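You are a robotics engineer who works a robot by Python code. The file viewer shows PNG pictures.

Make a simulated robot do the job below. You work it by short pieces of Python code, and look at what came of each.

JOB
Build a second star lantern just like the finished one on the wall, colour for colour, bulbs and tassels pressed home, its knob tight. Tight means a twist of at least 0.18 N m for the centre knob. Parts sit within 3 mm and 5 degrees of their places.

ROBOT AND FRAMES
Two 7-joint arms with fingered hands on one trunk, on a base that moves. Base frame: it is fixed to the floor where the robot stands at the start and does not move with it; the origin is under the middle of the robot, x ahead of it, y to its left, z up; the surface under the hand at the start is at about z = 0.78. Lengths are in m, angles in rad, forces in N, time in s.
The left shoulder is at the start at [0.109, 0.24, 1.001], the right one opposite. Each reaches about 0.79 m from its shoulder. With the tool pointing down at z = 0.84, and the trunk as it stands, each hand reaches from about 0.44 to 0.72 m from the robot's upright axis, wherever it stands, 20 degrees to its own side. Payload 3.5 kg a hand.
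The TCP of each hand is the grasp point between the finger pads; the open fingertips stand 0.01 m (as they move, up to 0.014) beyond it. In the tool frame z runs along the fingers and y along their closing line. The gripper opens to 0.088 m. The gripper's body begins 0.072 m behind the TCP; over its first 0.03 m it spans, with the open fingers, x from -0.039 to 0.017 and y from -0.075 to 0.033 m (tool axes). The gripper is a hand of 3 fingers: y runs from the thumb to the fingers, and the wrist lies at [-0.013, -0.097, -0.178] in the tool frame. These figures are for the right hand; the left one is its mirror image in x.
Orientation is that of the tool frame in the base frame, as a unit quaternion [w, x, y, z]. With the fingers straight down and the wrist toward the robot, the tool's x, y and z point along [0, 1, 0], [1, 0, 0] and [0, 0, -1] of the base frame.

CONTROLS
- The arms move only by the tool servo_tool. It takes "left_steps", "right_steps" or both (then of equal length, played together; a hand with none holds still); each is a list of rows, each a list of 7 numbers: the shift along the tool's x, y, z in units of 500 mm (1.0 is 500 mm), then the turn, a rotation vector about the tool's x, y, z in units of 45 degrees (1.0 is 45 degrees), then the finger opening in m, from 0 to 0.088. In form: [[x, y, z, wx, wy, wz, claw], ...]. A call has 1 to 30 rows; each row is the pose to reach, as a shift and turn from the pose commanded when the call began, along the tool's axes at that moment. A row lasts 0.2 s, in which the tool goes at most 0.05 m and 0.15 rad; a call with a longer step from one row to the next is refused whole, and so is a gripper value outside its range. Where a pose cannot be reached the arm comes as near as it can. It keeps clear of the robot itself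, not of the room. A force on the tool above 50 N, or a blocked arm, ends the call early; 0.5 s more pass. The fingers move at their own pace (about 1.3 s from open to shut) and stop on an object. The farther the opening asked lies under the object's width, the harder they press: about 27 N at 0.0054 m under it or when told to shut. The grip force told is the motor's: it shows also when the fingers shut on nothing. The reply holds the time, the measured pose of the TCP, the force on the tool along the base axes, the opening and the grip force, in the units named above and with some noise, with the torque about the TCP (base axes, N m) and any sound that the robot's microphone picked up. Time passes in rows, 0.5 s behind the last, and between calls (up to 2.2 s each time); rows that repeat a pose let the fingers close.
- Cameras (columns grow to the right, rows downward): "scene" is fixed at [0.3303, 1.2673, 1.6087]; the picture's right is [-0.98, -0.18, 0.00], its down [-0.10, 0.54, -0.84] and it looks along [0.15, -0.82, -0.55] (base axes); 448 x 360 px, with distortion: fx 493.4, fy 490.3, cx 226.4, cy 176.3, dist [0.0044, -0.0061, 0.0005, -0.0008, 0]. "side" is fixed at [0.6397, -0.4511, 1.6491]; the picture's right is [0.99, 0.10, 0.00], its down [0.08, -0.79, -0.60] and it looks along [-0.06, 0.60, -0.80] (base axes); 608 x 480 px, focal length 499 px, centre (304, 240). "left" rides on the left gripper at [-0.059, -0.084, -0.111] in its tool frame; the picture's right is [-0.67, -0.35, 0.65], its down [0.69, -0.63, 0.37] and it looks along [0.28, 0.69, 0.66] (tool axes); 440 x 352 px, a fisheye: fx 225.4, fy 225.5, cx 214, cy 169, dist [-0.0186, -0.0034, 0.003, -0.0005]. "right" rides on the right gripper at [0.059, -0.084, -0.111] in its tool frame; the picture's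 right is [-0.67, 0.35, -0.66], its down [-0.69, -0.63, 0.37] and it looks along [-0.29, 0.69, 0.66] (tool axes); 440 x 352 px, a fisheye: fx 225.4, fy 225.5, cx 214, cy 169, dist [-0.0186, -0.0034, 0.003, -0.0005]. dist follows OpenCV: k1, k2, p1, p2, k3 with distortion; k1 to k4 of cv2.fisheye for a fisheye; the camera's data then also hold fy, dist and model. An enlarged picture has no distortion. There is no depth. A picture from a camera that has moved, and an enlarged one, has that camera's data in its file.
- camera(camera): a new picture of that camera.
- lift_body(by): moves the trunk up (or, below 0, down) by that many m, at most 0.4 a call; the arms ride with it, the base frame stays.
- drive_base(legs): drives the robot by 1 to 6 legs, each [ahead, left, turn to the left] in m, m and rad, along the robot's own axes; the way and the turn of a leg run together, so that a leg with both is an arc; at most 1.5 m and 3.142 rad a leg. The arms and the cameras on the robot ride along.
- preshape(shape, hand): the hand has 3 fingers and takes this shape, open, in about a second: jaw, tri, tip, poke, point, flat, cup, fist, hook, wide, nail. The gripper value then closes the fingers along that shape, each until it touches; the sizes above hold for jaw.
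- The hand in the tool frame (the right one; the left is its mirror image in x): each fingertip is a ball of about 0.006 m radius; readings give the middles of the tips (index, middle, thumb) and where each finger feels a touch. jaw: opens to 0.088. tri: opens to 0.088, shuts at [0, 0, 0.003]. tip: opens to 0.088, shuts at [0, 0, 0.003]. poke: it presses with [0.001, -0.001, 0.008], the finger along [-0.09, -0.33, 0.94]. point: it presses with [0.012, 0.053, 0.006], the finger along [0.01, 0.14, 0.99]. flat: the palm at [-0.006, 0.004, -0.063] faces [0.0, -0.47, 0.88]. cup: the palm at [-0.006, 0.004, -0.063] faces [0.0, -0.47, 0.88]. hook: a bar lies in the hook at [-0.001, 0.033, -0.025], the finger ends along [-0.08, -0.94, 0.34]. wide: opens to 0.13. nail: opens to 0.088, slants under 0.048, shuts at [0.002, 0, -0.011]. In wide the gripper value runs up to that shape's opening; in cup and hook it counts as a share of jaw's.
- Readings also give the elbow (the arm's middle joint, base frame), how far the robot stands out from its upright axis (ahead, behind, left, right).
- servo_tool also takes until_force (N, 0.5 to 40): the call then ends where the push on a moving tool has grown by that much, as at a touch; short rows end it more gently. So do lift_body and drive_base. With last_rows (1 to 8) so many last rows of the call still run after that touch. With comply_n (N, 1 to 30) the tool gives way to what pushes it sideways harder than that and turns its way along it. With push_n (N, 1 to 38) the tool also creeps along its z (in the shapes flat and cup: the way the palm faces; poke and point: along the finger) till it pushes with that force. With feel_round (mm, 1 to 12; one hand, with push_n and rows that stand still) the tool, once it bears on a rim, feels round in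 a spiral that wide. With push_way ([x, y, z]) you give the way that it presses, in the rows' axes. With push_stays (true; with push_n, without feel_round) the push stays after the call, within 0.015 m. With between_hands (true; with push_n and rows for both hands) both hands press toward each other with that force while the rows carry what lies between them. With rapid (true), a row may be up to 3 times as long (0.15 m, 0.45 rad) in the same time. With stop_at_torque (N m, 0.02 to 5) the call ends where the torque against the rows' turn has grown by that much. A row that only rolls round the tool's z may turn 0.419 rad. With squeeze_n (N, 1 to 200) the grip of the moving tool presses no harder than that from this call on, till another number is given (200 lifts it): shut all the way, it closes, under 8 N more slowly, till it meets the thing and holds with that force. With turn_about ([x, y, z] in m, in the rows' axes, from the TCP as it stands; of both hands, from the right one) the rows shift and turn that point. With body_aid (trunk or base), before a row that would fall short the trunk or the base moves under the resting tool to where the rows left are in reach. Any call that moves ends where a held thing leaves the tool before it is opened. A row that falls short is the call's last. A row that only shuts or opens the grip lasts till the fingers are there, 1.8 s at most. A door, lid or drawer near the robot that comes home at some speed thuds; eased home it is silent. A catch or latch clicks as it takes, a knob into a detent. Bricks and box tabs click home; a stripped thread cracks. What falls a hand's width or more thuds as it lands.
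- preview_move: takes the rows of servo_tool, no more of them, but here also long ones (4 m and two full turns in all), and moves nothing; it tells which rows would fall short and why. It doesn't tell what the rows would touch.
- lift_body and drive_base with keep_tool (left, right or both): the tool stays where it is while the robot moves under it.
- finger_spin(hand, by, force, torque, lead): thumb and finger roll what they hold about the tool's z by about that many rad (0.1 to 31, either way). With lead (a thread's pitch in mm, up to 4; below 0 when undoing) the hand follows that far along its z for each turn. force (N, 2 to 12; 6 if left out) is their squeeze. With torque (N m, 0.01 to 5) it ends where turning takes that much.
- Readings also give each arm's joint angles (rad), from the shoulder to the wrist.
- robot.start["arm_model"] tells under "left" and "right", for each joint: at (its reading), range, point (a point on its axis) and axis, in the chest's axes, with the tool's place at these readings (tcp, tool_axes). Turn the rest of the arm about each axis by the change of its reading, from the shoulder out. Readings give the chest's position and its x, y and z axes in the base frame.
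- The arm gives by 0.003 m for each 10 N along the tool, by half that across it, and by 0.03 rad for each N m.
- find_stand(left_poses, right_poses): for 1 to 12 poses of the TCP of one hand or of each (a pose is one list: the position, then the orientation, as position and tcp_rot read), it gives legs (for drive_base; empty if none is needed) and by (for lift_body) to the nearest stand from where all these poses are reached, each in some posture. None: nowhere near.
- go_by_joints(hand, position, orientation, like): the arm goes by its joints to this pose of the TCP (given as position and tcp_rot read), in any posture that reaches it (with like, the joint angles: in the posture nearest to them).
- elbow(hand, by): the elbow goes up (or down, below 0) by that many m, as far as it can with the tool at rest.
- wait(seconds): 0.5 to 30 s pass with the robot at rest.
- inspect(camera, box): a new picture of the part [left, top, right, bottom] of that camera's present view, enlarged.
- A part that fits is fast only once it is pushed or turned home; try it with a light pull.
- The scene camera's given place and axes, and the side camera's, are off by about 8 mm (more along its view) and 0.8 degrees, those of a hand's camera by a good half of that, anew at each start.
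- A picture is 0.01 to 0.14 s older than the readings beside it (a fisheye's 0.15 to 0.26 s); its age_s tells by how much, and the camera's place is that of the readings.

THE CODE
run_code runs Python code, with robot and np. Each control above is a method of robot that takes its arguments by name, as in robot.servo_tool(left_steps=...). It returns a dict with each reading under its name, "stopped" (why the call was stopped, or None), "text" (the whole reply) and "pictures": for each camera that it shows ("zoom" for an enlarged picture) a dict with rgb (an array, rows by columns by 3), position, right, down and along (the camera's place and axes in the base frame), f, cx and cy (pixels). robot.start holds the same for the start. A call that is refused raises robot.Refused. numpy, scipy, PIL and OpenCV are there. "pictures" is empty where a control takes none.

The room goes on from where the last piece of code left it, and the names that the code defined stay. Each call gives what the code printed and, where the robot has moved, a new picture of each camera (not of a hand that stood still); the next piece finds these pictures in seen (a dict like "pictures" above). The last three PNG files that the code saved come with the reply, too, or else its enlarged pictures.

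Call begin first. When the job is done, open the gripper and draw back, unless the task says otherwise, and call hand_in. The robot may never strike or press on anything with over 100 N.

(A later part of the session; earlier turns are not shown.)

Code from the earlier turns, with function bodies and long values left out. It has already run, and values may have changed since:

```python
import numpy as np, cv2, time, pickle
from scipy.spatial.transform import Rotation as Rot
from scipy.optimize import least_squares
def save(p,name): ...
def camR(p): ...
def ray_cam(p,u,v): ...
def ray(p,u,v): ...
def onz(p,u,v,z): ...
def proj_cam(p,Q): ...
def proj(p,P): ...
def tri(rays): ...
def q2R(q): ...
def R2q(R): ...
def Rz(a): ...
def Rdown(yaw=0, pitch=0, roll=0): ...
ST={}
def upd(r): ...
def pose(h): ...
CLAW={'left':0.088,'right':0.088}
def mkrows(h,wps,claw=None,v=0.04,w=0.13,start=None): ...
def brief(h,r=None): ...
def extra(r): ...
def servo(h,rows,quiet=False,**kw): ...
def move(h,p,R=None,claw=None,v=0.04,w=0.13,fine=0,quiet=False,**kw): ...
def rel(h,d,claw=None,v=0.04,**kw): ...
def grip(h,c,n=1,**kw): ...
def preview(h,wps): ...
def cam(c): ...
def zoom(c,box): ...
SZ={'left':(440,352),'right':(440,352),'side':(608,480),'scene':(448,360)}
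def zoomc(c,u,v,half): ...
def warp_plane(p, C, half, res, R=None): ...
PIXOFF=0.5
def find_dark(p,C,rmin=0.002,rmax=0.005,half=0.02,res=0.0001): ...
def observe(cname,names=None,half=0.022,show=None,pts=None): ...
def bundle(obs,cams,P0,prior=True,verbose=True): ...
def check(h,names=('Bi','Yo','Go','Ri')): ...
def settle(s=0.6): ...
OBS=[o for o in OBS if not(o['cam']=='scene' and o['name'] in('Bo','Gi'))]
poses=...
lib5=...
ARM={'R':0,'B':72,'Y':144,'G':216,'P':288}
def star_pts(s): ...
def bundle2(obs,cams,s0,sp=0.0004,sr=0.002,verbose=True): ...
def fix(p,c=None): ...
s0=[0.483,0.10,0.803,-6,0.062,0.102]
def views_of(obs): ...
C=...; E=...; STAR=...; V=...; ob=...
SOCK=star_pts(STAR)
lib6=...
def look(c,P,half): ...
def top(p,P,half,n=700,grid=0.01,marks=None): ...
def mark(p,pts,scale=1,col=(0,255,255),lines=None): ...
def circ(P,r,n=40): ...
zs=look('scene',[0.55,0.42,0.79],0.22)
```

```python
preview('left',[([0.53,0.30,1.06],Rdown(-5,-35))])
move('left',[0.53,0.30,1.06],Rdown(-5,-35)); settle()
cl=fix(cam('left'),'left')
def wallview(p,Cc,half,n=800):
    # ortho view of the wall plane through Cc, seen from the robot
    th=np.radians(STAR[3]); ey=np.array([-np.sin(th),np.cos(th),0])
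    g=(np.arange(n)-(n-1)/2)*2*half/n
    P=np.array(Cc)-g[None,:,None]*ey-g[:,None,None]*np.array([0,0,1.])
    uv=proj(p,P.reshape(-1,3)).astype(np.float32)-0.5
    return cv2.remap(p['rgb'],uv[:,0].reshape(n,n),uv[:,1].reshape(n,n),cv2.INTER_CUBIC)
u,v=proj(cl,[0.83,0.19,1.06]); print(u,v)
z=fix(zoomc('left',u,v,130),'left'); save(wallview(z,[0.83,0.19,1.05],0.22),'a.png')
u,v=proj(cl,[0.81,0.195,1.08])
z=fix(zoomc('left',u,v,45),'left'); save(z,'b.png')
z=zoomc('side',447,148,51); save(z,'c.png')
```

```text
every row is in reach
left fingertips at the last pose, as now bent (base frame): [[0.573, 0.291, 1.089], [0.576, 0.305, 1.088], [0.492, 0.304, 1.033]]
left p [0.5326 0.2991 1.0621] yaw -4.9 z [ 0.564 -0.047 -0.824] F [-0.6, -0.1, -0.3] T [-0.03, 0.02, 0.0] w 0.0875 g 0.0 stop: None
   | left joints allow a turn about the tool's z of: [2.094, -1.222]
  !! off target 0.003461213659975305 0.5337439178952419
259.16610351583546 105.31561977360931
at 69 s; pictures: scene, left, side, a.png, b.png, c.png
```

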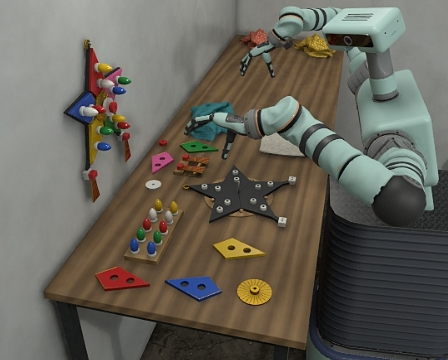

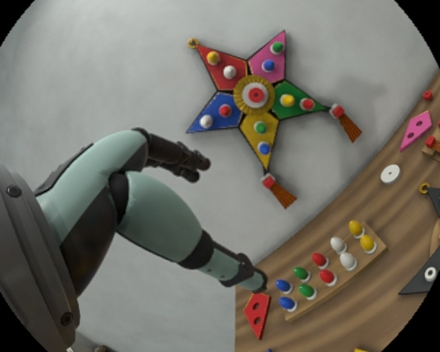

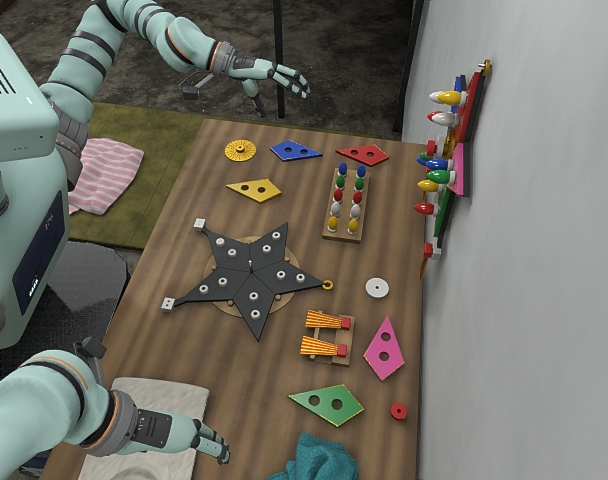

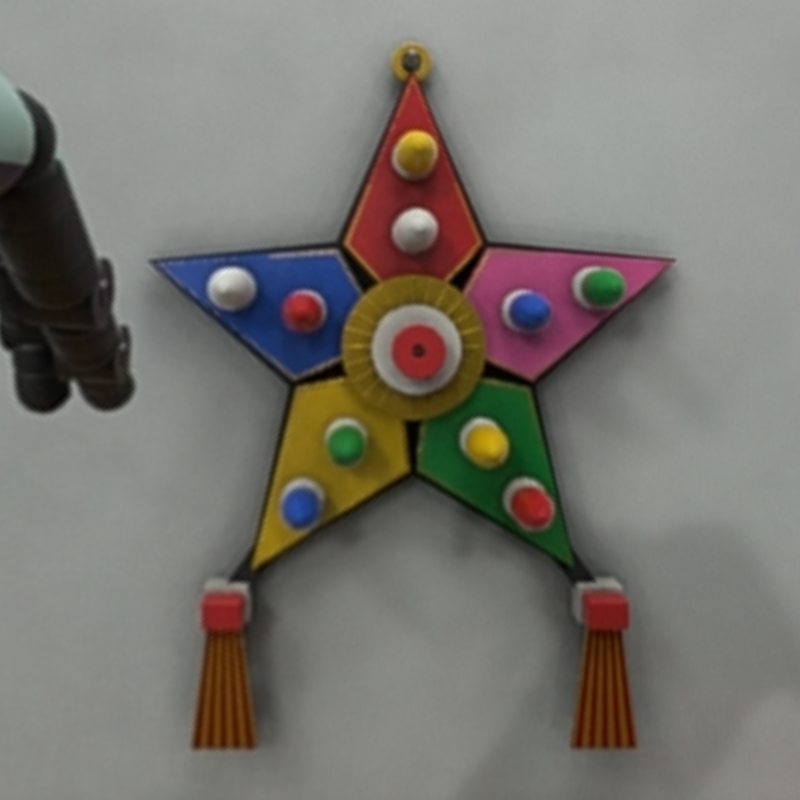

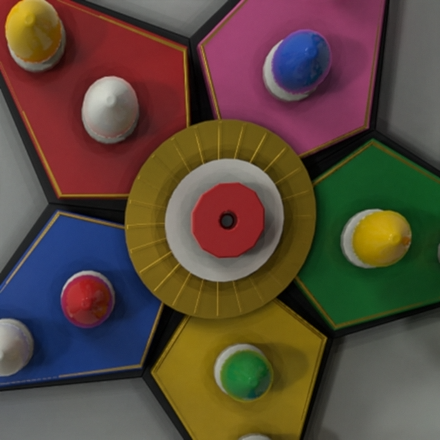

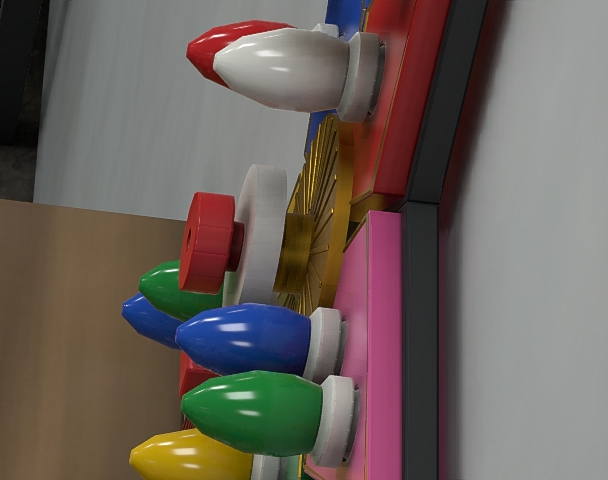

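```python
move('left',[0.52,0.40,0.95],Rdown(-8),quiet=True)
def tips(h):
    p,R=pose(h); return np.array(ST[h+'_fingertips'])@R.T+p
ims=[];ims2=[]
for c in (0.088,0.06,0.022):
    grip('left',c,quiet=True); settle(); print(ST['left_width'],ST['left_fingertips'])
    p,R=pose('left')
    z=look('scene',p+[0,0,0.035],0.075); ims.append(mark(z,list(tips('left'))))
    z=look('left',p,0.045); ims2.append(mark(z,list(tips('left'))))
save(np.hstack(ims),'a.png'); save(np.hstack(ims2),'b.png')
```

```text
0.0875 [[-0.0053, 0.0492, 0.0022], [0.0094, 0.0497, 0.0031], [-0.0006, -0.0492, 0.0012]]
0.0629 [[-0.0048, 0.0365, 0.0043], [0.0085, 0.0359, 0.0025], [0.0007, -0.0364, 0.0036]]
0.0203 [[-0.005, 0.0171, 0.0023], [0.0089, 0.0166, 0.0031], [0.0001, -0.0175, 0.0035]]
at 76 s; pictures: scene, left, side, a.png, b.png
```

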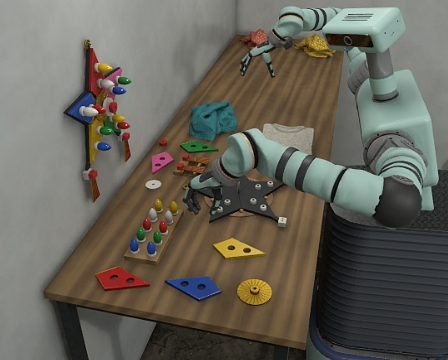

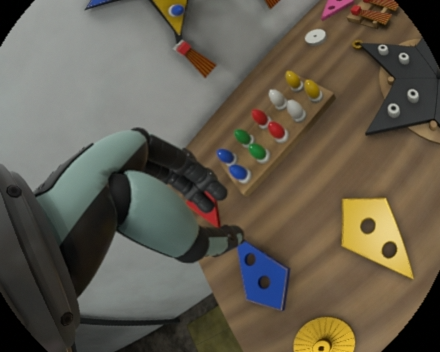

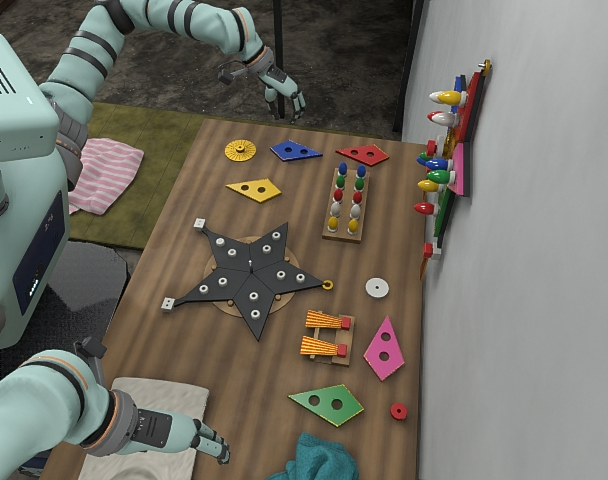

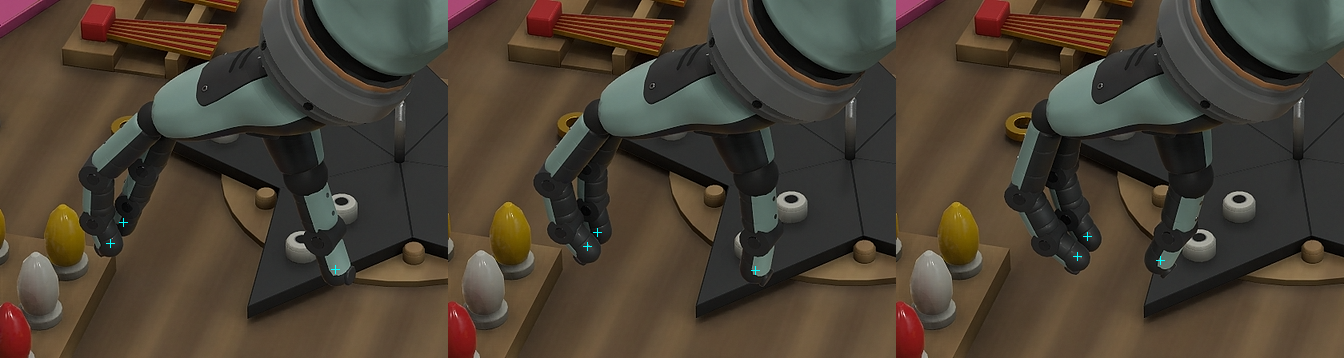

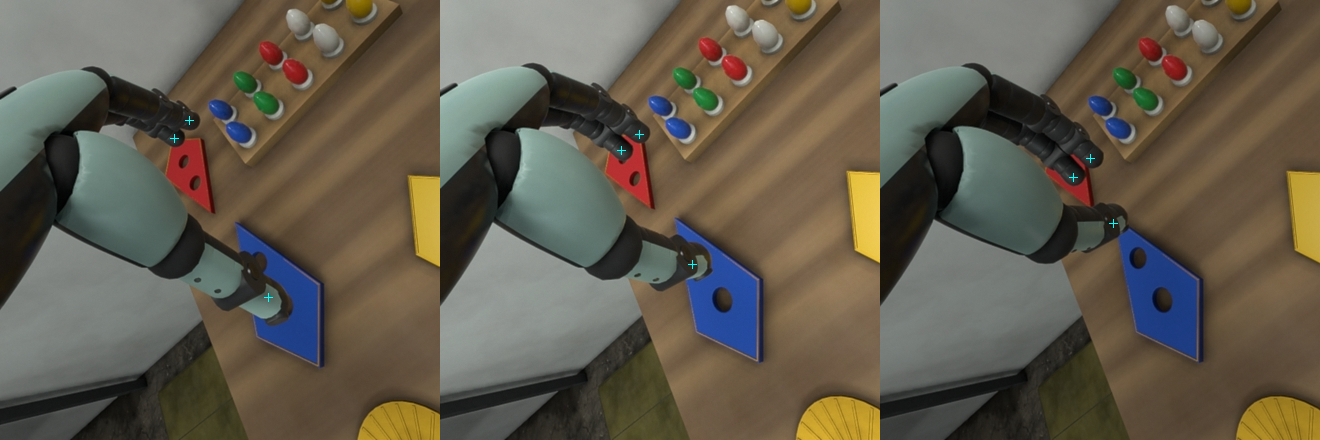

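```python
grip('left',0.088,quiet=True)
move('left',[0.52,0.40,0.90],Rdown(-30),quiet=True); settle()
zl=look('left',[0.45,0.335,0.787],0.07)
zs=look('side',[0.45,0.335,0.787],0.07)
save(top(zl,[0.45,0.335,0.787],0.075,n=900)[0],'a.png')
save(top(zs,[0.45,0.335,0.787],0.075,n=900)[0],'b.png')
print(zl['position'],zs['position'])
```

```text
[0.4219 0.3885 1.0126] [ 0.6403 -0.4566  1.646 ]
at 83 s; pictures: scene, left, side, a.png, b.png
```

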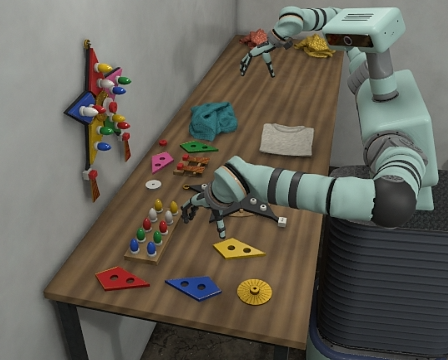

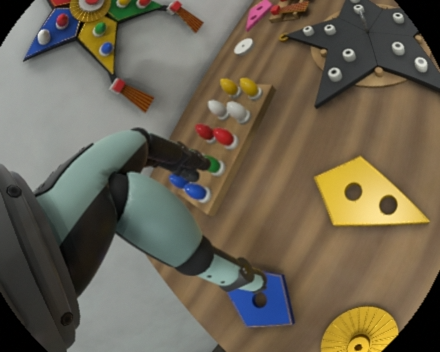

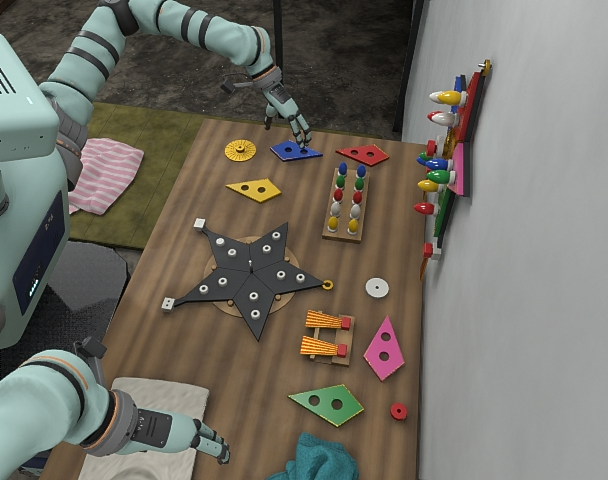

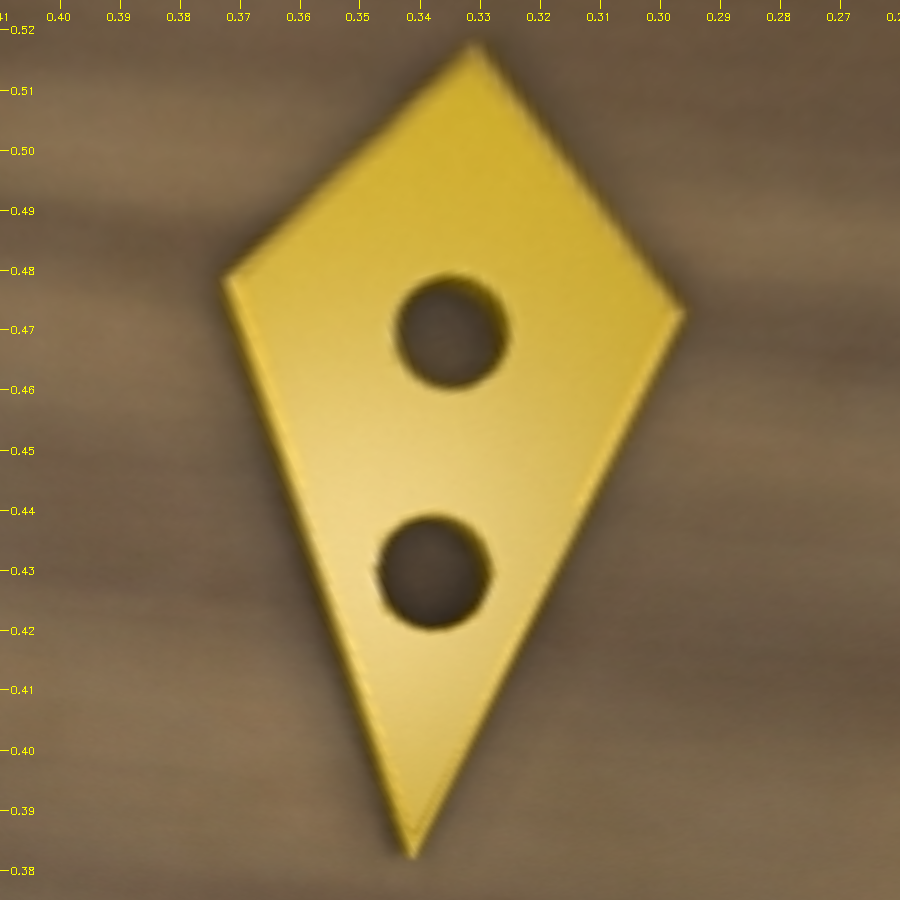

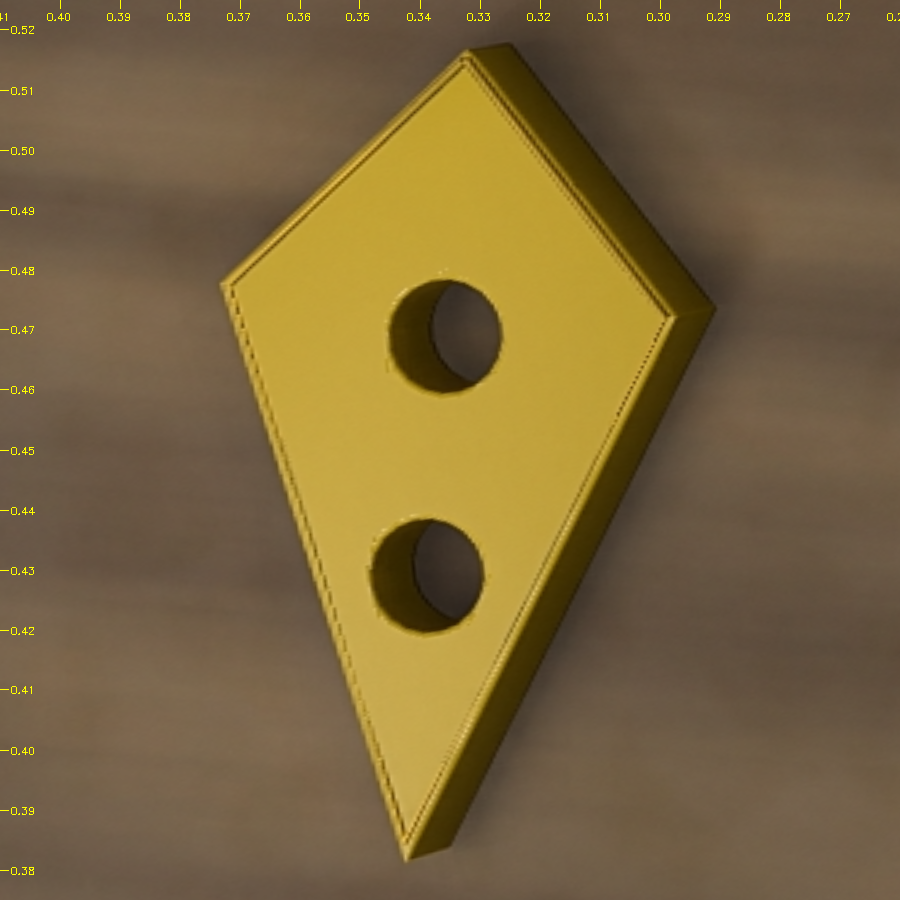

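```python
TH=STAR[3]; CEN=np.array([STAR[0],STAR[1],0])
def armpt(a,r,z):
    t=np.radians(TH+ARM[a]); return np.array([STAR[0]+r*np.cos(t),STAR[1]+r*np.sin(t),z])
def pv(h,wps):
    p0,Ra=pose(h); rows=[]; prev=np.zeros(3)
    for p,R in wps:
        rv=Rot.from_matrix(Ra.T@R).as_rotvec()
        rows.append([float(x) for x in [*(Ra.T@(np.array(p)-p0)/0.5),*(rv/(np.pi/4)),CLAW[h]]])
    r=robot.preview_move(**{h+'_steps':rows}); return r['text'].split('\n')[0]
print('blue',pv('left',[([0.529,0.4765,0.86],Rdown(-94.6)),([0.529,0.4765,0.79],Rdown(-94.6)),([0.529,0.4765,0.86],Rdown(-94.6)),(armpt('B',0.075,0.86),Rdown(-22.6)),(armpt('B',0.075,0.803),Rdown(-22.6))]))
print('yel',pv('left',[([0.456,0.336,0.86],Rdown(-94.6)),([0.456,0.336,0.79],Rdown(-94.6)),([0.456,0.336,0.86],Rdown(-94.6)),(armpt('Y',0.075,0.86),Rdown(-130.6)),(armpt('Y',0.075,0.803),Rdown(-130.6))]))
print('red',pv('left',[([0.708,0.483,0.86],Rdown(-94.6)),([0.708,0.483,0.79],Rdown(-94.6))]))
print('ros',pv('left',[([0.396,0.468,0.86],Rdown(-30)),([0.396,0.468,0.80],Rdown(-30)),([0.483,0.10,0.9],Rdown(-30)),([0.483,0.10,0.82],Rdown(-30))]))
print('bulb',pv('left',[([0.69,0.24,0.9],Rdown(-5)),([0.69,0.24,0.82],Rdown(-5)),([0.70,0.39,0.82],Rdown(-5))]))
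def fs(h,L):
    r=robot.find_stand(**{h+'_poses':[[*map(float,p),*R2q(R)] for p,R in L]}); return r['text']
print(fs('left',[([0.708,0.483,0.79],Rdown(-94.6))]))
print(fs('right',[([0.78,-0.155,0.79],Rdown(0))]))
print(fs('right',[([0.66,-0.153,0.79],Rdown(85.4)),(armpt('G',0.075,0.803),Rdown(121.4))]))
print(fs('left',[([0.708,0.483,0.79],Rdown(85.4)),(armpt('R',0.075,0.803),Rdown(-94.6))]))
print(fs('right',[([0.755,-0.045,0.79],Rdown(175.4)),(armpt('P',0.075,0.803),Rdown(13.4))]))
```

```text
blue left hand would fall short: row 3 (row 3: joint 5 at its end (1 is at the shoulder); short by 0.006 m and 0.0 rad; another posture of the arm reaches the last pose; with body_aid the robot looks for a place from which the rows are in reach)
yel every row is in reach
red left hand would fall short: row 1, 2 (row 1: the arm is stretched; short by 0.072 m and 0.384 rad; no clear posture reaches the last pose from here; it does with the base 0.2 m ahead and 0.0 to the left; with body_aid the robot looks for a place from which the rows are in reach)
ros every row is in reach
bulb every row is in reach
legs: [[0.15, 0.225, 0.0], [0.0, 0.0, -0.262]]
by: 0.0
legs: [[0.15, 0.0, 0.0]]
by: 0.0
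legs: [[0.075, 0.0, 0.0]]
by: 0.0
legs: [[0.15, 0.0, 0.0]]
by: 0.0
legs: None
by: None
at 86 s; pictures: scene, side
```

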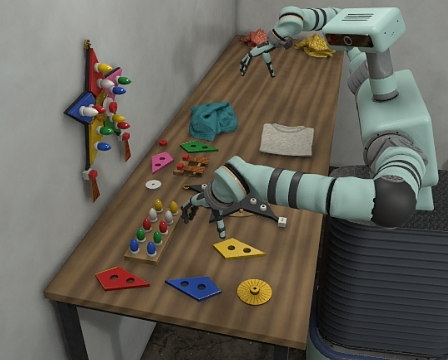

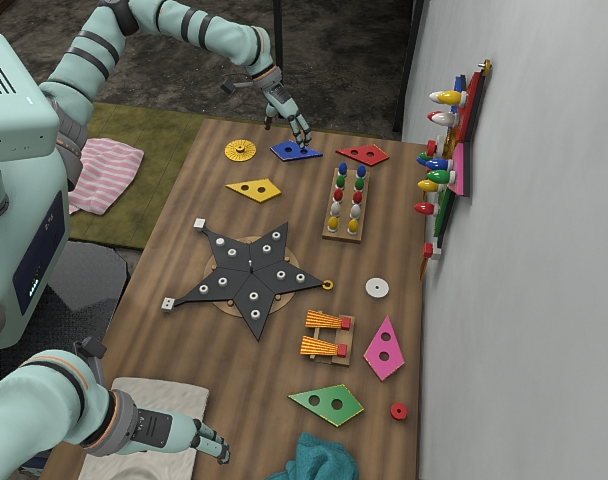

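```python
lib7=r'''
AM=robot.start['arm_model']
def chest():
    A=np.array(ST['chest axes']).T; U,S_,Vt=np.linalg.svd(A); return np.array(ST['chest position']),U@Vt
def _rot(a,t):
    K=np.array([[0,-a[2],a[1]],[a[2],0,-a[0]],[-a[1],a[0],0]]); return np.eye(3)+np.sin(t)*K+(1-np.cos(t))*K@K
for h in AM:
    m=AM[h]; m['ax']=np.array(m['axis'])/np.linalg.norm(m['axis'],axis=1)[:,None]; m['pt']=np.array(m['point']); m['lo']=np.array(m['range'])[:,0]; m['hi']=np.array(m['range'])[:,1]
    U,S_,Vt=np.linalg.svd(np.array(m['tool_axes']).T); m['R']=U@Vt
def fk(h,q,ch=None):
    m=AM[h]; t,R=ch or chest(); t=t.copy(); pts=[];axs=[]
    for i in range(7):
        pts.append(t+R@m['pt'][i]); axs.append(R@m['ax'][i])
        Ri=_rot(m['ax'][i],q[i]-m['at'][i]); t=t+R@(m['pt'][i]-Ri@m['pt'][i]); R=R@Ri
    return t+R@np.array(m['tcp']),R@m['R'],np.array(pts),np.array(axs)
def ik(h,p,R,q0,ch=None,it=60,marg=0.03):
    m=AM[h]; q=np.array(q0,float); ch=ch or chest()
    for _ in range(it):
        pp,RR,pts,axs=fk(h,q,ch)
        e=np.r_[p-pp,0.2*Rot.from_matrix(R@RR.T).as_rotvec()]
        if np.linalg.norm(e)<2e-4: return q,True
        J=np.vstack([np.cross(axs,pp-pts).T,0.2*axs.T])
        dq=J.T@np.linalg.solve(J@J.T+1e-4*np.eye(6),e)
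        lock=((q>=m['hi']-marg-1e-6)&(dq>0))|((q<=m['lo']+marg+1e-6)&(dq<0))
        if lock.any():
            J[:,lock]=0; dq=J.T@np.linalg.solve(J@J.T+1e-4*np.eye(6),e)
        dq*=min(1,0.4/max(np.abs(dq).max(),1e-9))
        q=np.clip(q+dq,m['lo']+marg,m['hi']-marg)
    return q,False
def postures(h,p,R,ch=None,n=40,seed=0):
    rng=np.random.default_rng(seed); m=AM[h]; out=[]
    for i in range(n):
        q,ok=ik(h,np.array(p),R,rng.uniform(m['lo'],m['hi']),ch)
        if ok and all(np.abs(q-o).max()>0.35 for o in out): out.append(q)
    return out
'''
exec(lib7); open('lib7.py','w').write(lib7)
for h in ('left','right'):
    p,R,pts,axs=fk(h,ST[h+'_joint angles']); print(h,p,pose(h)[0],Rot.from_matrix(R.T@pose(h)[1]).magnitude(),ST[h+'_joint angles']); print(pts, ST[h+'_elbow']); print('j7 axis in tool',R.T@axs[6], 'wrist',R.T@(pts[5]-p))
z=fix(zoomc('scene',350,270,110),'scene'); save(cv2.convertScaleAbs(z['rgb'],alpha=1.8),'a.png')
z2=fix(zoomc('side',100,330,150),'side'); save(cv2.convertScaleAbs(z2['rgb'],alpha=1.8),'b.png')
print(ST['trunk travel left (down, up)'],ST['chest position'],ST['robot x, y, heading'])
```

```text
left [0.5175 0.398  0.9047] [0.5206 0.3987 0.9007] 0.0034740194544517294 [-0.864, 1.915, 1.161, 1.766, 2.283, -0.977, -0.019]
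[[0.103  0.1719 1.0047]
 [0.0907 0.2372 1.0159]
 [0.1028 0.3226 1.0426]
 [0.1595 0.5184 1.1038]
 [0.2554 0.5165 1.1025]
 [0.4393 0.457  1.0824]
 [0.4681 0.4405 1.0385]] [0.1579, 0.5171, 1.1034]
j7 axis in tool [ 0.     -0.6018 -0.7986] wrist [ 0.0128 -0.0969 -0.1778]
right [ 0.4747 -0.3015  1.0022] [ 0.479  -0.2984  1.0012] 0.0012597883914012373 [2.436, 1.878, -1.67, 2.257, -2.028, 1.541, -2.677]
[[ 0.103  -0.1742  1.0044]
 [ 0.1258 -0.2313  1.0321]
 [ 0.1336 -0.3177  1.057 ]
 [ 0.1777 -0.5137  1.127 ]
 [ 0.2541 -0.4621  1.1531]
 [ 0.3777 -0.3144  1.18  ]
 [ 0.4109 -0.3144  1.1361]] [0.1771, -0.5106, 1.1282]
j7 axis in tool [0.     0.6018 0.7987] wrist [-0.0127 -0.097  -0.1778]
[-0.105, 0.349] [0.0687, 0.0001, 1.0157] [-0.0037, -0.0008, -0.0]
at 89 s; pictures: a.png, b.png
```

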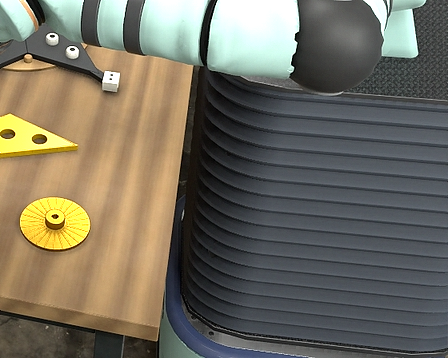

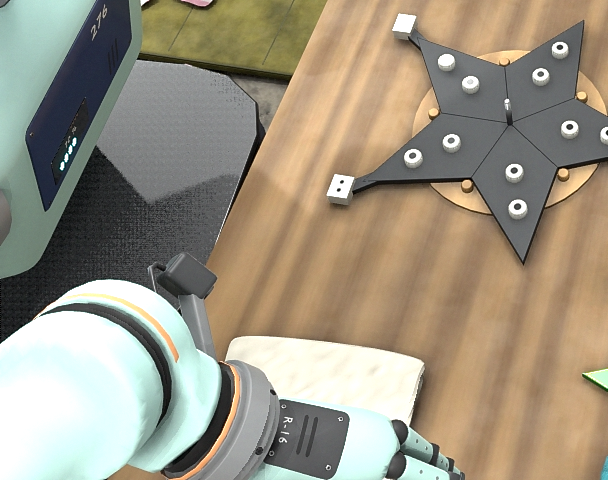

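```python
for zz in (0.55,0.6,0.65,0.7,0.75):
    print(zz,onz(z2,160,63,zz),onz(z2,215,70,zz),onz(z2,256,140,zz),onz(z2,220,240,zz),'|',onz(z,400,97,zz),onz(z,300,88,zz))
print('table edge',onz(z2,326,0,0.78),onz(z2,215,262,0.78),onz(z,192,75,0.78),onz(z,160,328,0.78))
zs=fix(cam('scene'),'scene'); print(onz(zs,44,293,0.78),onz(zs,308,337,0.78))
z3=fix(zoomc('scene',260,320,60),'scene'); save(cv2.convertScaleAbs(z3['rgb'],alpha=2.2),'a.png')
save(cv2.resize(cv2.convertScaleAbs(zs['rgb'],alpha=1.8),None,fx=2,fy=2,interpolation=cv2.INTER_CUBIC),'b.png')
```

```text
0.55 [-0.0486  0.3093  0.55  ] [0.0294 0.305  0.55  ] [0.1189 0.2013 0.55  ] [0.12   0.0589 0.55  ] | [-0.1257 -0.129   0.55  ] [ 0.0372 -0.1263  0.55  ]
0.6 [-0.0171  0.2744  0.6   ] [0.0573 0.2703 0.6   ] [0.1427 0.1713 0.6   ] [0.1437 0.0354 0.6   ] | [-0.1039 -0.0637  0.6   ] [ 0.0513 -0.0612  0.6   ]
0.65 [0.0143 0.2394 0.65  ] [0.0852 0.2355 0.65  ] [0.1665 0.1413 0.65  ] [0.1675 0.0119 0.65  ] | [-0.0821  0.0015  0.65  ] [0.0654 0.004  0.65  ]
0.7 [0.0457 0.2045 0.7   ] [0.113  0.2008 0.7   ] [0.1903 0.1113 0.7   ] [ 0.1912 -0.0116  0.7   ] | [-0.0604  0.0668  0.7   ] [0.0795 0.0692 0.7   ]
0.75 [0.0771 0.1695 0.75  ] [0.1409 0.1661 0.75  ] [0.2141 0.0813 0.75  ] [ 0.2149 -0.0352  0.75  ] | [-0.0386  0.1321  0.75  ] [0.0937 0.1343 0.75  ]
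table edge [0.2489 0.2528 0.78  ] [ 0.232  -0.0718  0.78  ] [0.2432 0.1686 0.78  ] [0.2761 0.5886 0.78  ]
[0.8637 0.5457 0.78  ] [0.2734 0.5729 0.78  ]
at 91 s; pictures: a.png, b.png
```

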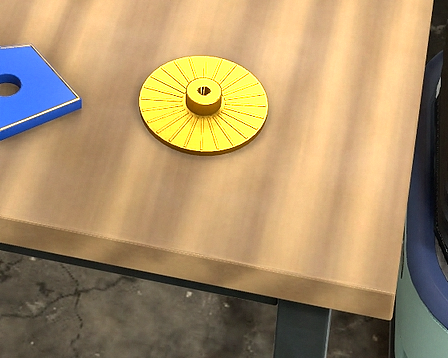

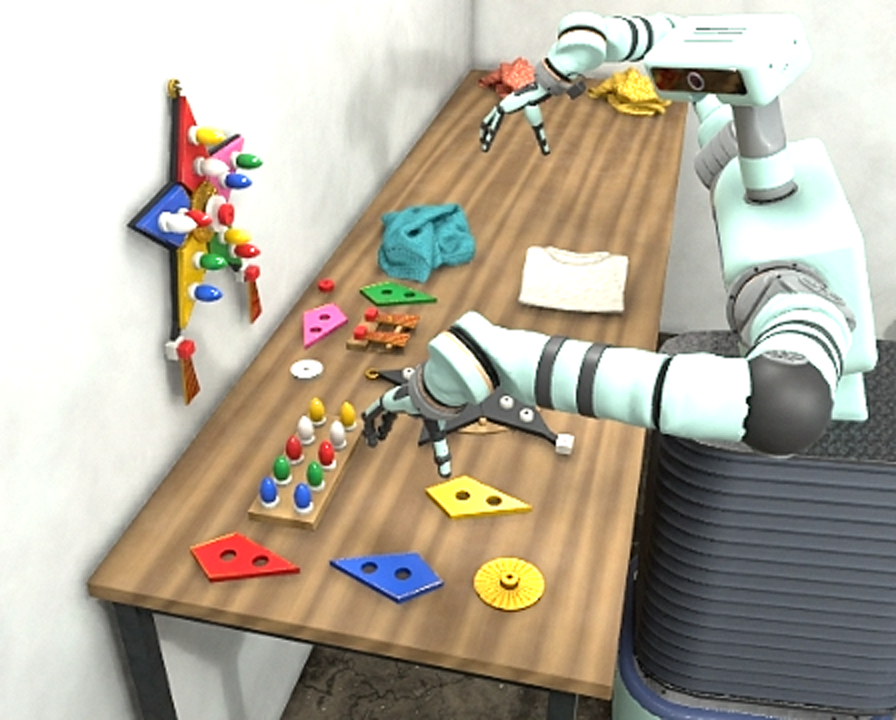

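```python
lib8=r'''
from scipy.ndimage import map_coordinates
def warp_gen(p,O,ex,ey,half,res):
    n=int(round(2*half/res)); g=(np.arange(n)-(n-1)/2)*res
    P=O-g[:,None,None]*ex-g[None,:,None]*ey
    uv=proj(p,P.reshape(-1,3)).astype(np.float32)-PIXOFF
    im=cv2.remap(p['rgb'],uv[:,0].reshape(n,n),uv[:,1].reshape(n,n),cv2.INTER_CUBIC)
    return im,(lambda u,v: O-(v-(n-1)/2)*res*ex-(u-(n-1)/2)*res*ey)
def find_circle(p,P,r,search=0.004,res=0.0001,Rp=None,sign=0,sig=1.5,tol=0.0007,arc=None):
    P=np.array(P,float); Rp=np.eye(3) if Rp is None else Rp
    im,back=warp_gen(p,P,Rp[:,0],Rp[:,1],r+search+0.002,res); n=im.shape[0]
    f=cv2.GaussianBlur(np.sqrt(im.astype(np.float32)+4),(0,0),sig)
    gx=cv2.Sobel(f,cv2.CV_32F,1,0)/8; gy=cv2.Sobel(f,cv2.CV_32F,0,1)/8
    A=np.linspace(0,2*np.pi,90,endpoint=False)
    if arc is not None: A=np.radians(np.linspace(arc[0],arc[1],60))
    ca,sa=np.cos(A),np.sin(A); rp=r/res; s=int(search/res); c0=n//2
    def rg(i):
        g=gx*ca[i]+gy*sa[i]
        return np.linalg.norm(g,axis=2) if sign==0 else np.maximum(sign*g.sum(2),0)/1.7
    G=[rg(i) for i in range(len(A))]
    sc=np.zeros((2*s+1,2*s+1))
    for i in range(len(A)):
        u=c0+int(round(rp*ca[i])); v=c0+int(round(rp*sa[i]))
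        sc+=np.sqrt(cv2.blur(G[i],(3,3))[v-s:v+s+1,u-s:u+s+1])
    v,u=np.unravel_index(sc.argmax(),sc.shape); c=np.array([c0+u-s,c0+v-s,rp],float)
    for t in (tol,tol*0.6):
        d=np.arange(-t/res,t/res+0.01,0.25); E=[];Wt=[]
        for i in range(len(A)):
            uu=c[0]+(c[2]+d)*ca[i]; vv=c[1]+(c[2]+d)*sa[i]
            g=map_coordinates(G[i],[vv,uu],order=1); j=g.argmax()
            if 0<j<len(d)-1: E.append((uu[j],vv[j])); Wt.append(g[j])
        E=np.array(E); Wt=np.array(Wt)
        if len(E)<10: return None,None,0,im
        Wt=np.minimum(Wt/np.median(Wt),1)
        c=least_squares(lambda x:Wt*(np.hypot(E[:,0]-x[0],E[:,1]-x[1])-x[2]),c,loss='cauchy',f_scale=1.0).x
    q=np.mean(np.abs(np.hypot(E[:,0]-c[0],E[:,1]-c[1])-c[2])<0.00025/res)*len(E)/len(A)
    im=im.copy()
    for a in A[::3]: cv2.circle(im,(int(round(c[0]+c[2]*np.cos(a))),int(round(c[1]+c[2]*np.sin(a)))),1,(0,255,255),-1)
    return back(c[0],c[1]),c[2]*res,q,im
def sheet(ims,name,w=5,s=200):
    ims=[cv2.resize(i,(s,s),interpolation=cv2.INTER_AREA) for i in ims]; w=min(w,len(ims))
    while len(ims)%w: ims.append(np.zeros((s,s,3),np.uint8))
    save(np.vstack([np.hstack(ims[i:i+w]) for i in range(0,len(ims),w)]),name)
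def rayto(p,P):
    o=np.array(p['position']); d=P-o; return o,d/np.linalg.norm(d)
def yawof(a,b): return np.degrees(np.arctan2(b[1]-a[1],b[0]-a[0]))
'''
exec(lib8); open('lib8.py','w').write(lib8)
move('left',[0.45,0.30,1.0],Rdown(-30),quiet=True); settle()
PAN={'Y':([0.469,0.3345],[0.429,0.3375]),'B':([0.516,0.4775],[0.556,0.4745]),'R':([0.7215,0.481],[0.6815,0.484]),'P':([0.754,-0.0565],[0.757,-0.0167]),'G':([0.6725,-0.1535],[0.633,-0.1505])}
ims=[]
for k,hs in PAN.items():
    out=[]
    for hxy in hs:
        P0=np.array([*hxy,0.788]); rs=[]; line=''
        for c in ('side','scene'):
            z=look(c,P0,0.02); Q,r_,q,im=find_circle(z,P0,0.0095,search=0.006,res=0.00015); ims.append(im)
            line+=' %s %s r%.2f q%.2f'%(c,Q[:2],r_*1000,q)
            if q>0.5: rs.append(rayto(z,Q))
        T=tri(rs) if len(rs)>1 else None
        print(k,line,T)
sheet(ims,'a.png',w=4,s=180)
```

```text
Y  side [0.4691 0.3348] r9.44 q1.00 scene [0.4692 0.3351] r9.44 q0.99 (array([0.4692, 0.3349, 0.7879]), [6.4098772769937e-05, 6.409877276999027e-05])
Y  side [0.4293 0.3379] r9.44 q1.00 scene [0.4294 0.3381] r9.46 q0.99 (array([0.4293, 0.338 , 0.7879]), [5.951692687082703e-05, 5.951692687101627e-05])
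B  side [0.5161 0.4773] r9.42 q0.96 scene [0.5163 0.4776] r9.47 q0.99 (array([0.5162, 0.4775, 0.7879]), [0.0001326371830466234, 0.0001326371830465424])
B  side [0.556  0.4741] r9.42 q0.99 scene [0.5562 0.4744] r9.43 q0.99 (array([0.5561, 0.4742, 0.7879]), [0.00013114392501313492, 0.00013114392501315439])
R  side [0.7214 0.481 ] r9.43 q0.93 scene [0.7216 0.4814] r9.44 q0.93 (array([0.7216, 0.4812, 0.7878]), [0.00011954079603824035, 0.00011954079603840606])
R  side [0.6816 0.484 ] r9.44 q0.97 scene [0.6818 0.4844] r9.45 q0.97 (array([0.6817, 0.4843, 0.7878]), [0.00011139972500773829, 0.00011139972500768908])
P  side [ 0.7542 -0.0565] r9.46 q1.00 scene [ 0.7541 -0.0564] r9.29 q0.94 (array([ 0.7541, -0.0565,  0.788 ]), [2.5610393367278848e-05, 2.5610393367101706e-05])
P  side [ 0.7574 -0.0167] r9.46 q1.00 scene [ 0.7574 -0.0163] r9.27 q0.90 (array([ 0.7575, -0.0166,  0.7879]), [3.0305731339089462e-05, 3.0305731339009824e-05])
G  side [ 0.6727 -0.1534] r9.51 q0.89 scene [ 0.6726 -0.1532] r9.24 q0.89 (array([ 0.6726, -0.1534,  0.7879]), [3.9378140881699415e-05, 3.937814088153403e-05])
G  side [ 0.6331 -0.1506] r9.84 q0.54 scene [ 0.6327 -0.1503] r9.28 q0.84 (array([ 0.6329, -0.1506,  0.7878]), [0.00015060639501907871, 0.00015060639501905708])
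at 108 s; pictures: scene, left, side, a.png
```

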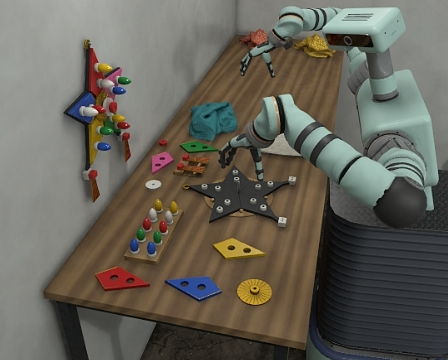

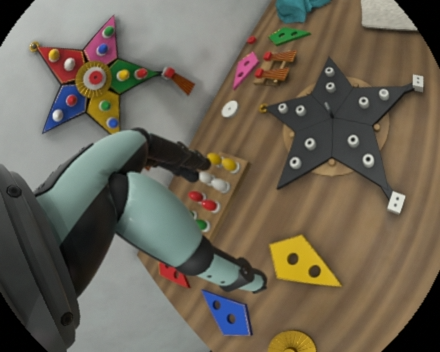

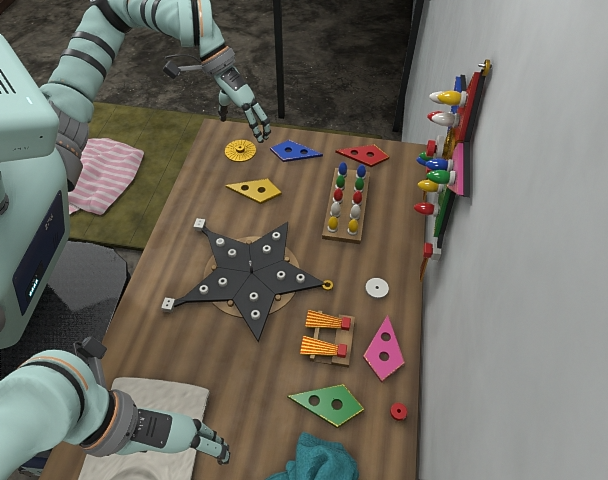

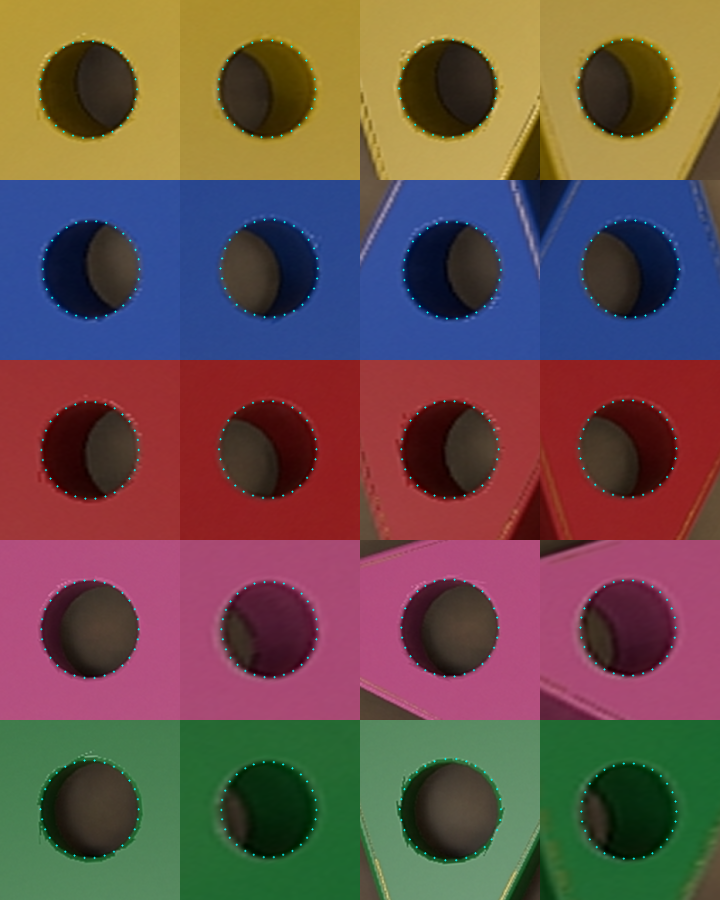

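```python
PAN={'Y':([0.4692,0.3349,0.788],[0.4293,0.338,0.788]),'B':([0.5162,0.4775,0.788],[0.5561,0.4742,0.788]),'R':([0.7216,0.4812,0.788],[0.6817,0.4843,0.788]),'P':([0.7541,-0.0565,0.788],[0.7575,-0.0166,0.788]),'G':([0.6726,-0.1534,0.788],[0.6328,-0.1504,0.788])}
PAN={k:np.array(v) for k,v in PAN.items()}
def pair(P0,half,n=420,cams=('side','scene','left'),grid=0.01):
    return np.hstack([top(look(c,P0,half),P0,half,n=n,grid=grid)[0] for c in cams])
save(np.vstack([pair([0.4834,0.1005,0.793],0.04),pair([0.4834,0.1005,0.835],0.015)]),'a.png')
save(np.vstack([pair([0.35,0.21,0.802],0.025),pair([0.334,0.005,0.802],0.025)]),'b.png')
save(np.vstack([pair([0.396,0.470,0.794],0.045,cams=('side','scene')),pair([0.7405,0.091,0.788],0.03,cams=('side','scene')),pair([0.779,-0.156,0.794],0.02,cams=('side','scene'))]),'c.png')
```

```text
at 118 s; pictures: a.png, b.png, c.png
```

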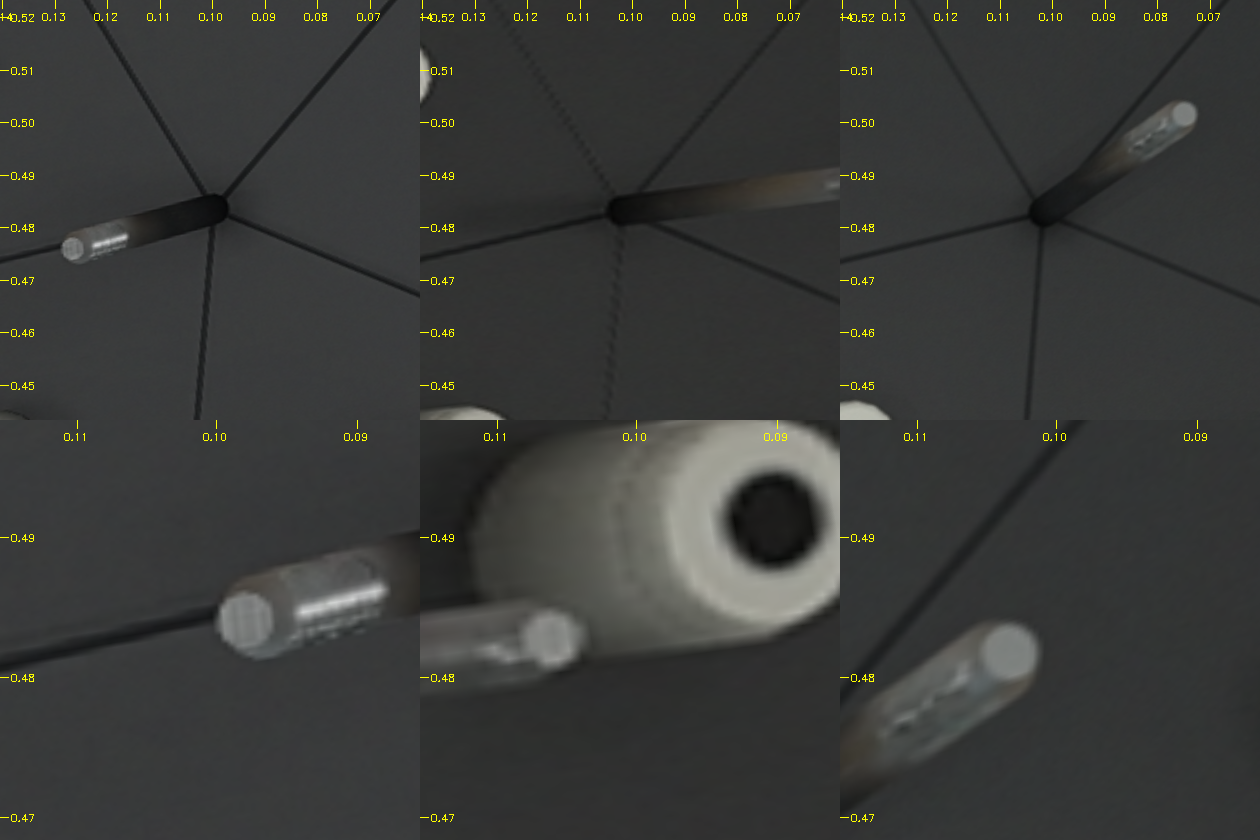

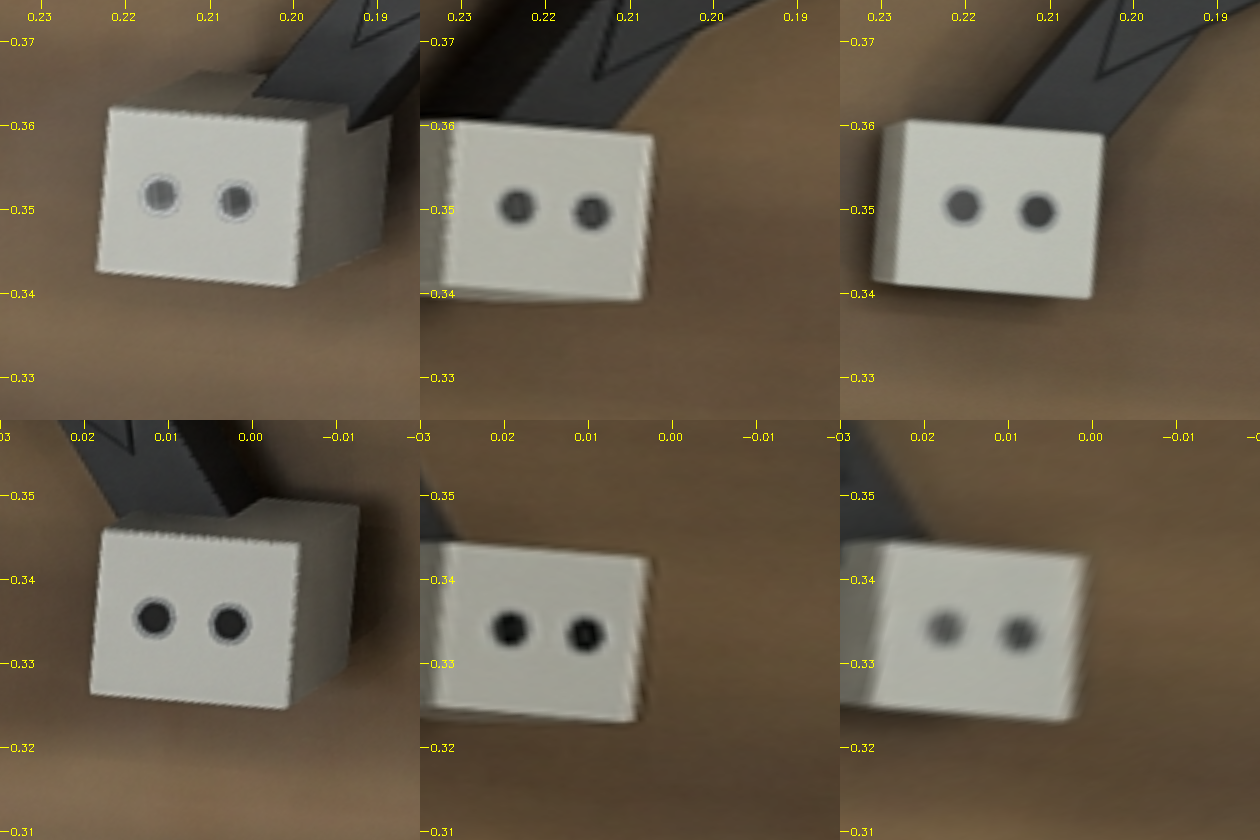

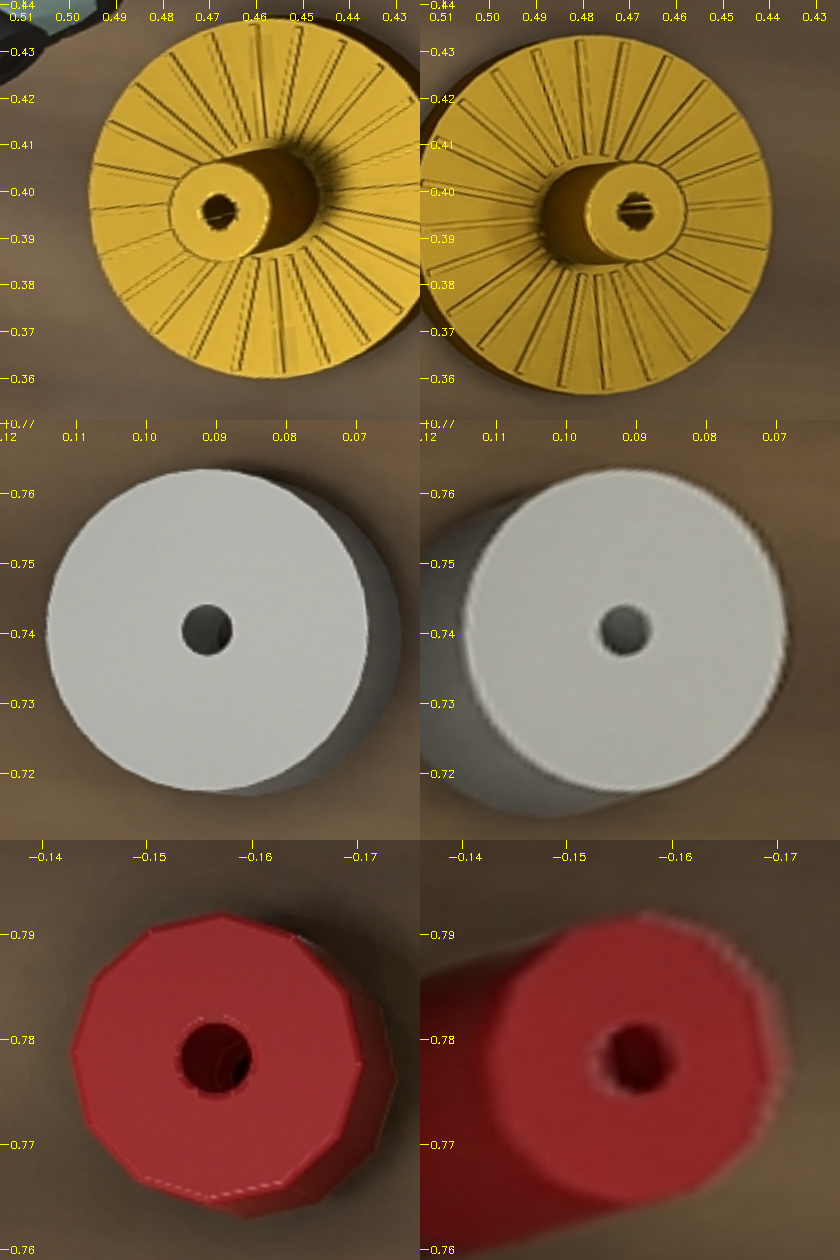

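```python
POST=np.array([0.4834,0.1005,0.8313]); ROS=np.array([0.3957,0.4682,0.7937]); WASH=np.array([0.7405,0.0914,0.788]); KNOB=np.array([0.7783,-0.1566,0.794])
BLK={'L':np.array([0.3502,0.2142,0.7984]),'R':np.array([0.3337,0.0091,0.7984])}
def pair(P0,half,n=420,cams=('side','scene'),grid=0.01):
    return np.hstack([top(look(c,P0,half),P0,half,n=n,grid=grid)[0] for c in cams])
save(pair([0.67,0.31,0.835],0.11,n=700,grid=0.02),'a.png')
save(pair([0.655,-0.025,0.808],0.06,n=700),'b.png')
z=look('scene',[0.66,0.385,0.812],0.03); z2=look('scene',[0.67,0.0,0.80],0.03)
save(np.hstack([cv2.resize(z['rgb'],None,fx=1.5,fy=1.5,interpolation=cv2.INTER_CUBIC),cv2.resize(z2['rgb'],None,fx=1.5,fy=1.5,interpolation=cv2.INTER_CUBIC)]),'c.png'); print(z['f'],z2['f'])
```

```text
2881.6 2881.6
at 124 s; pictures: a.png, b.png, c.png
```

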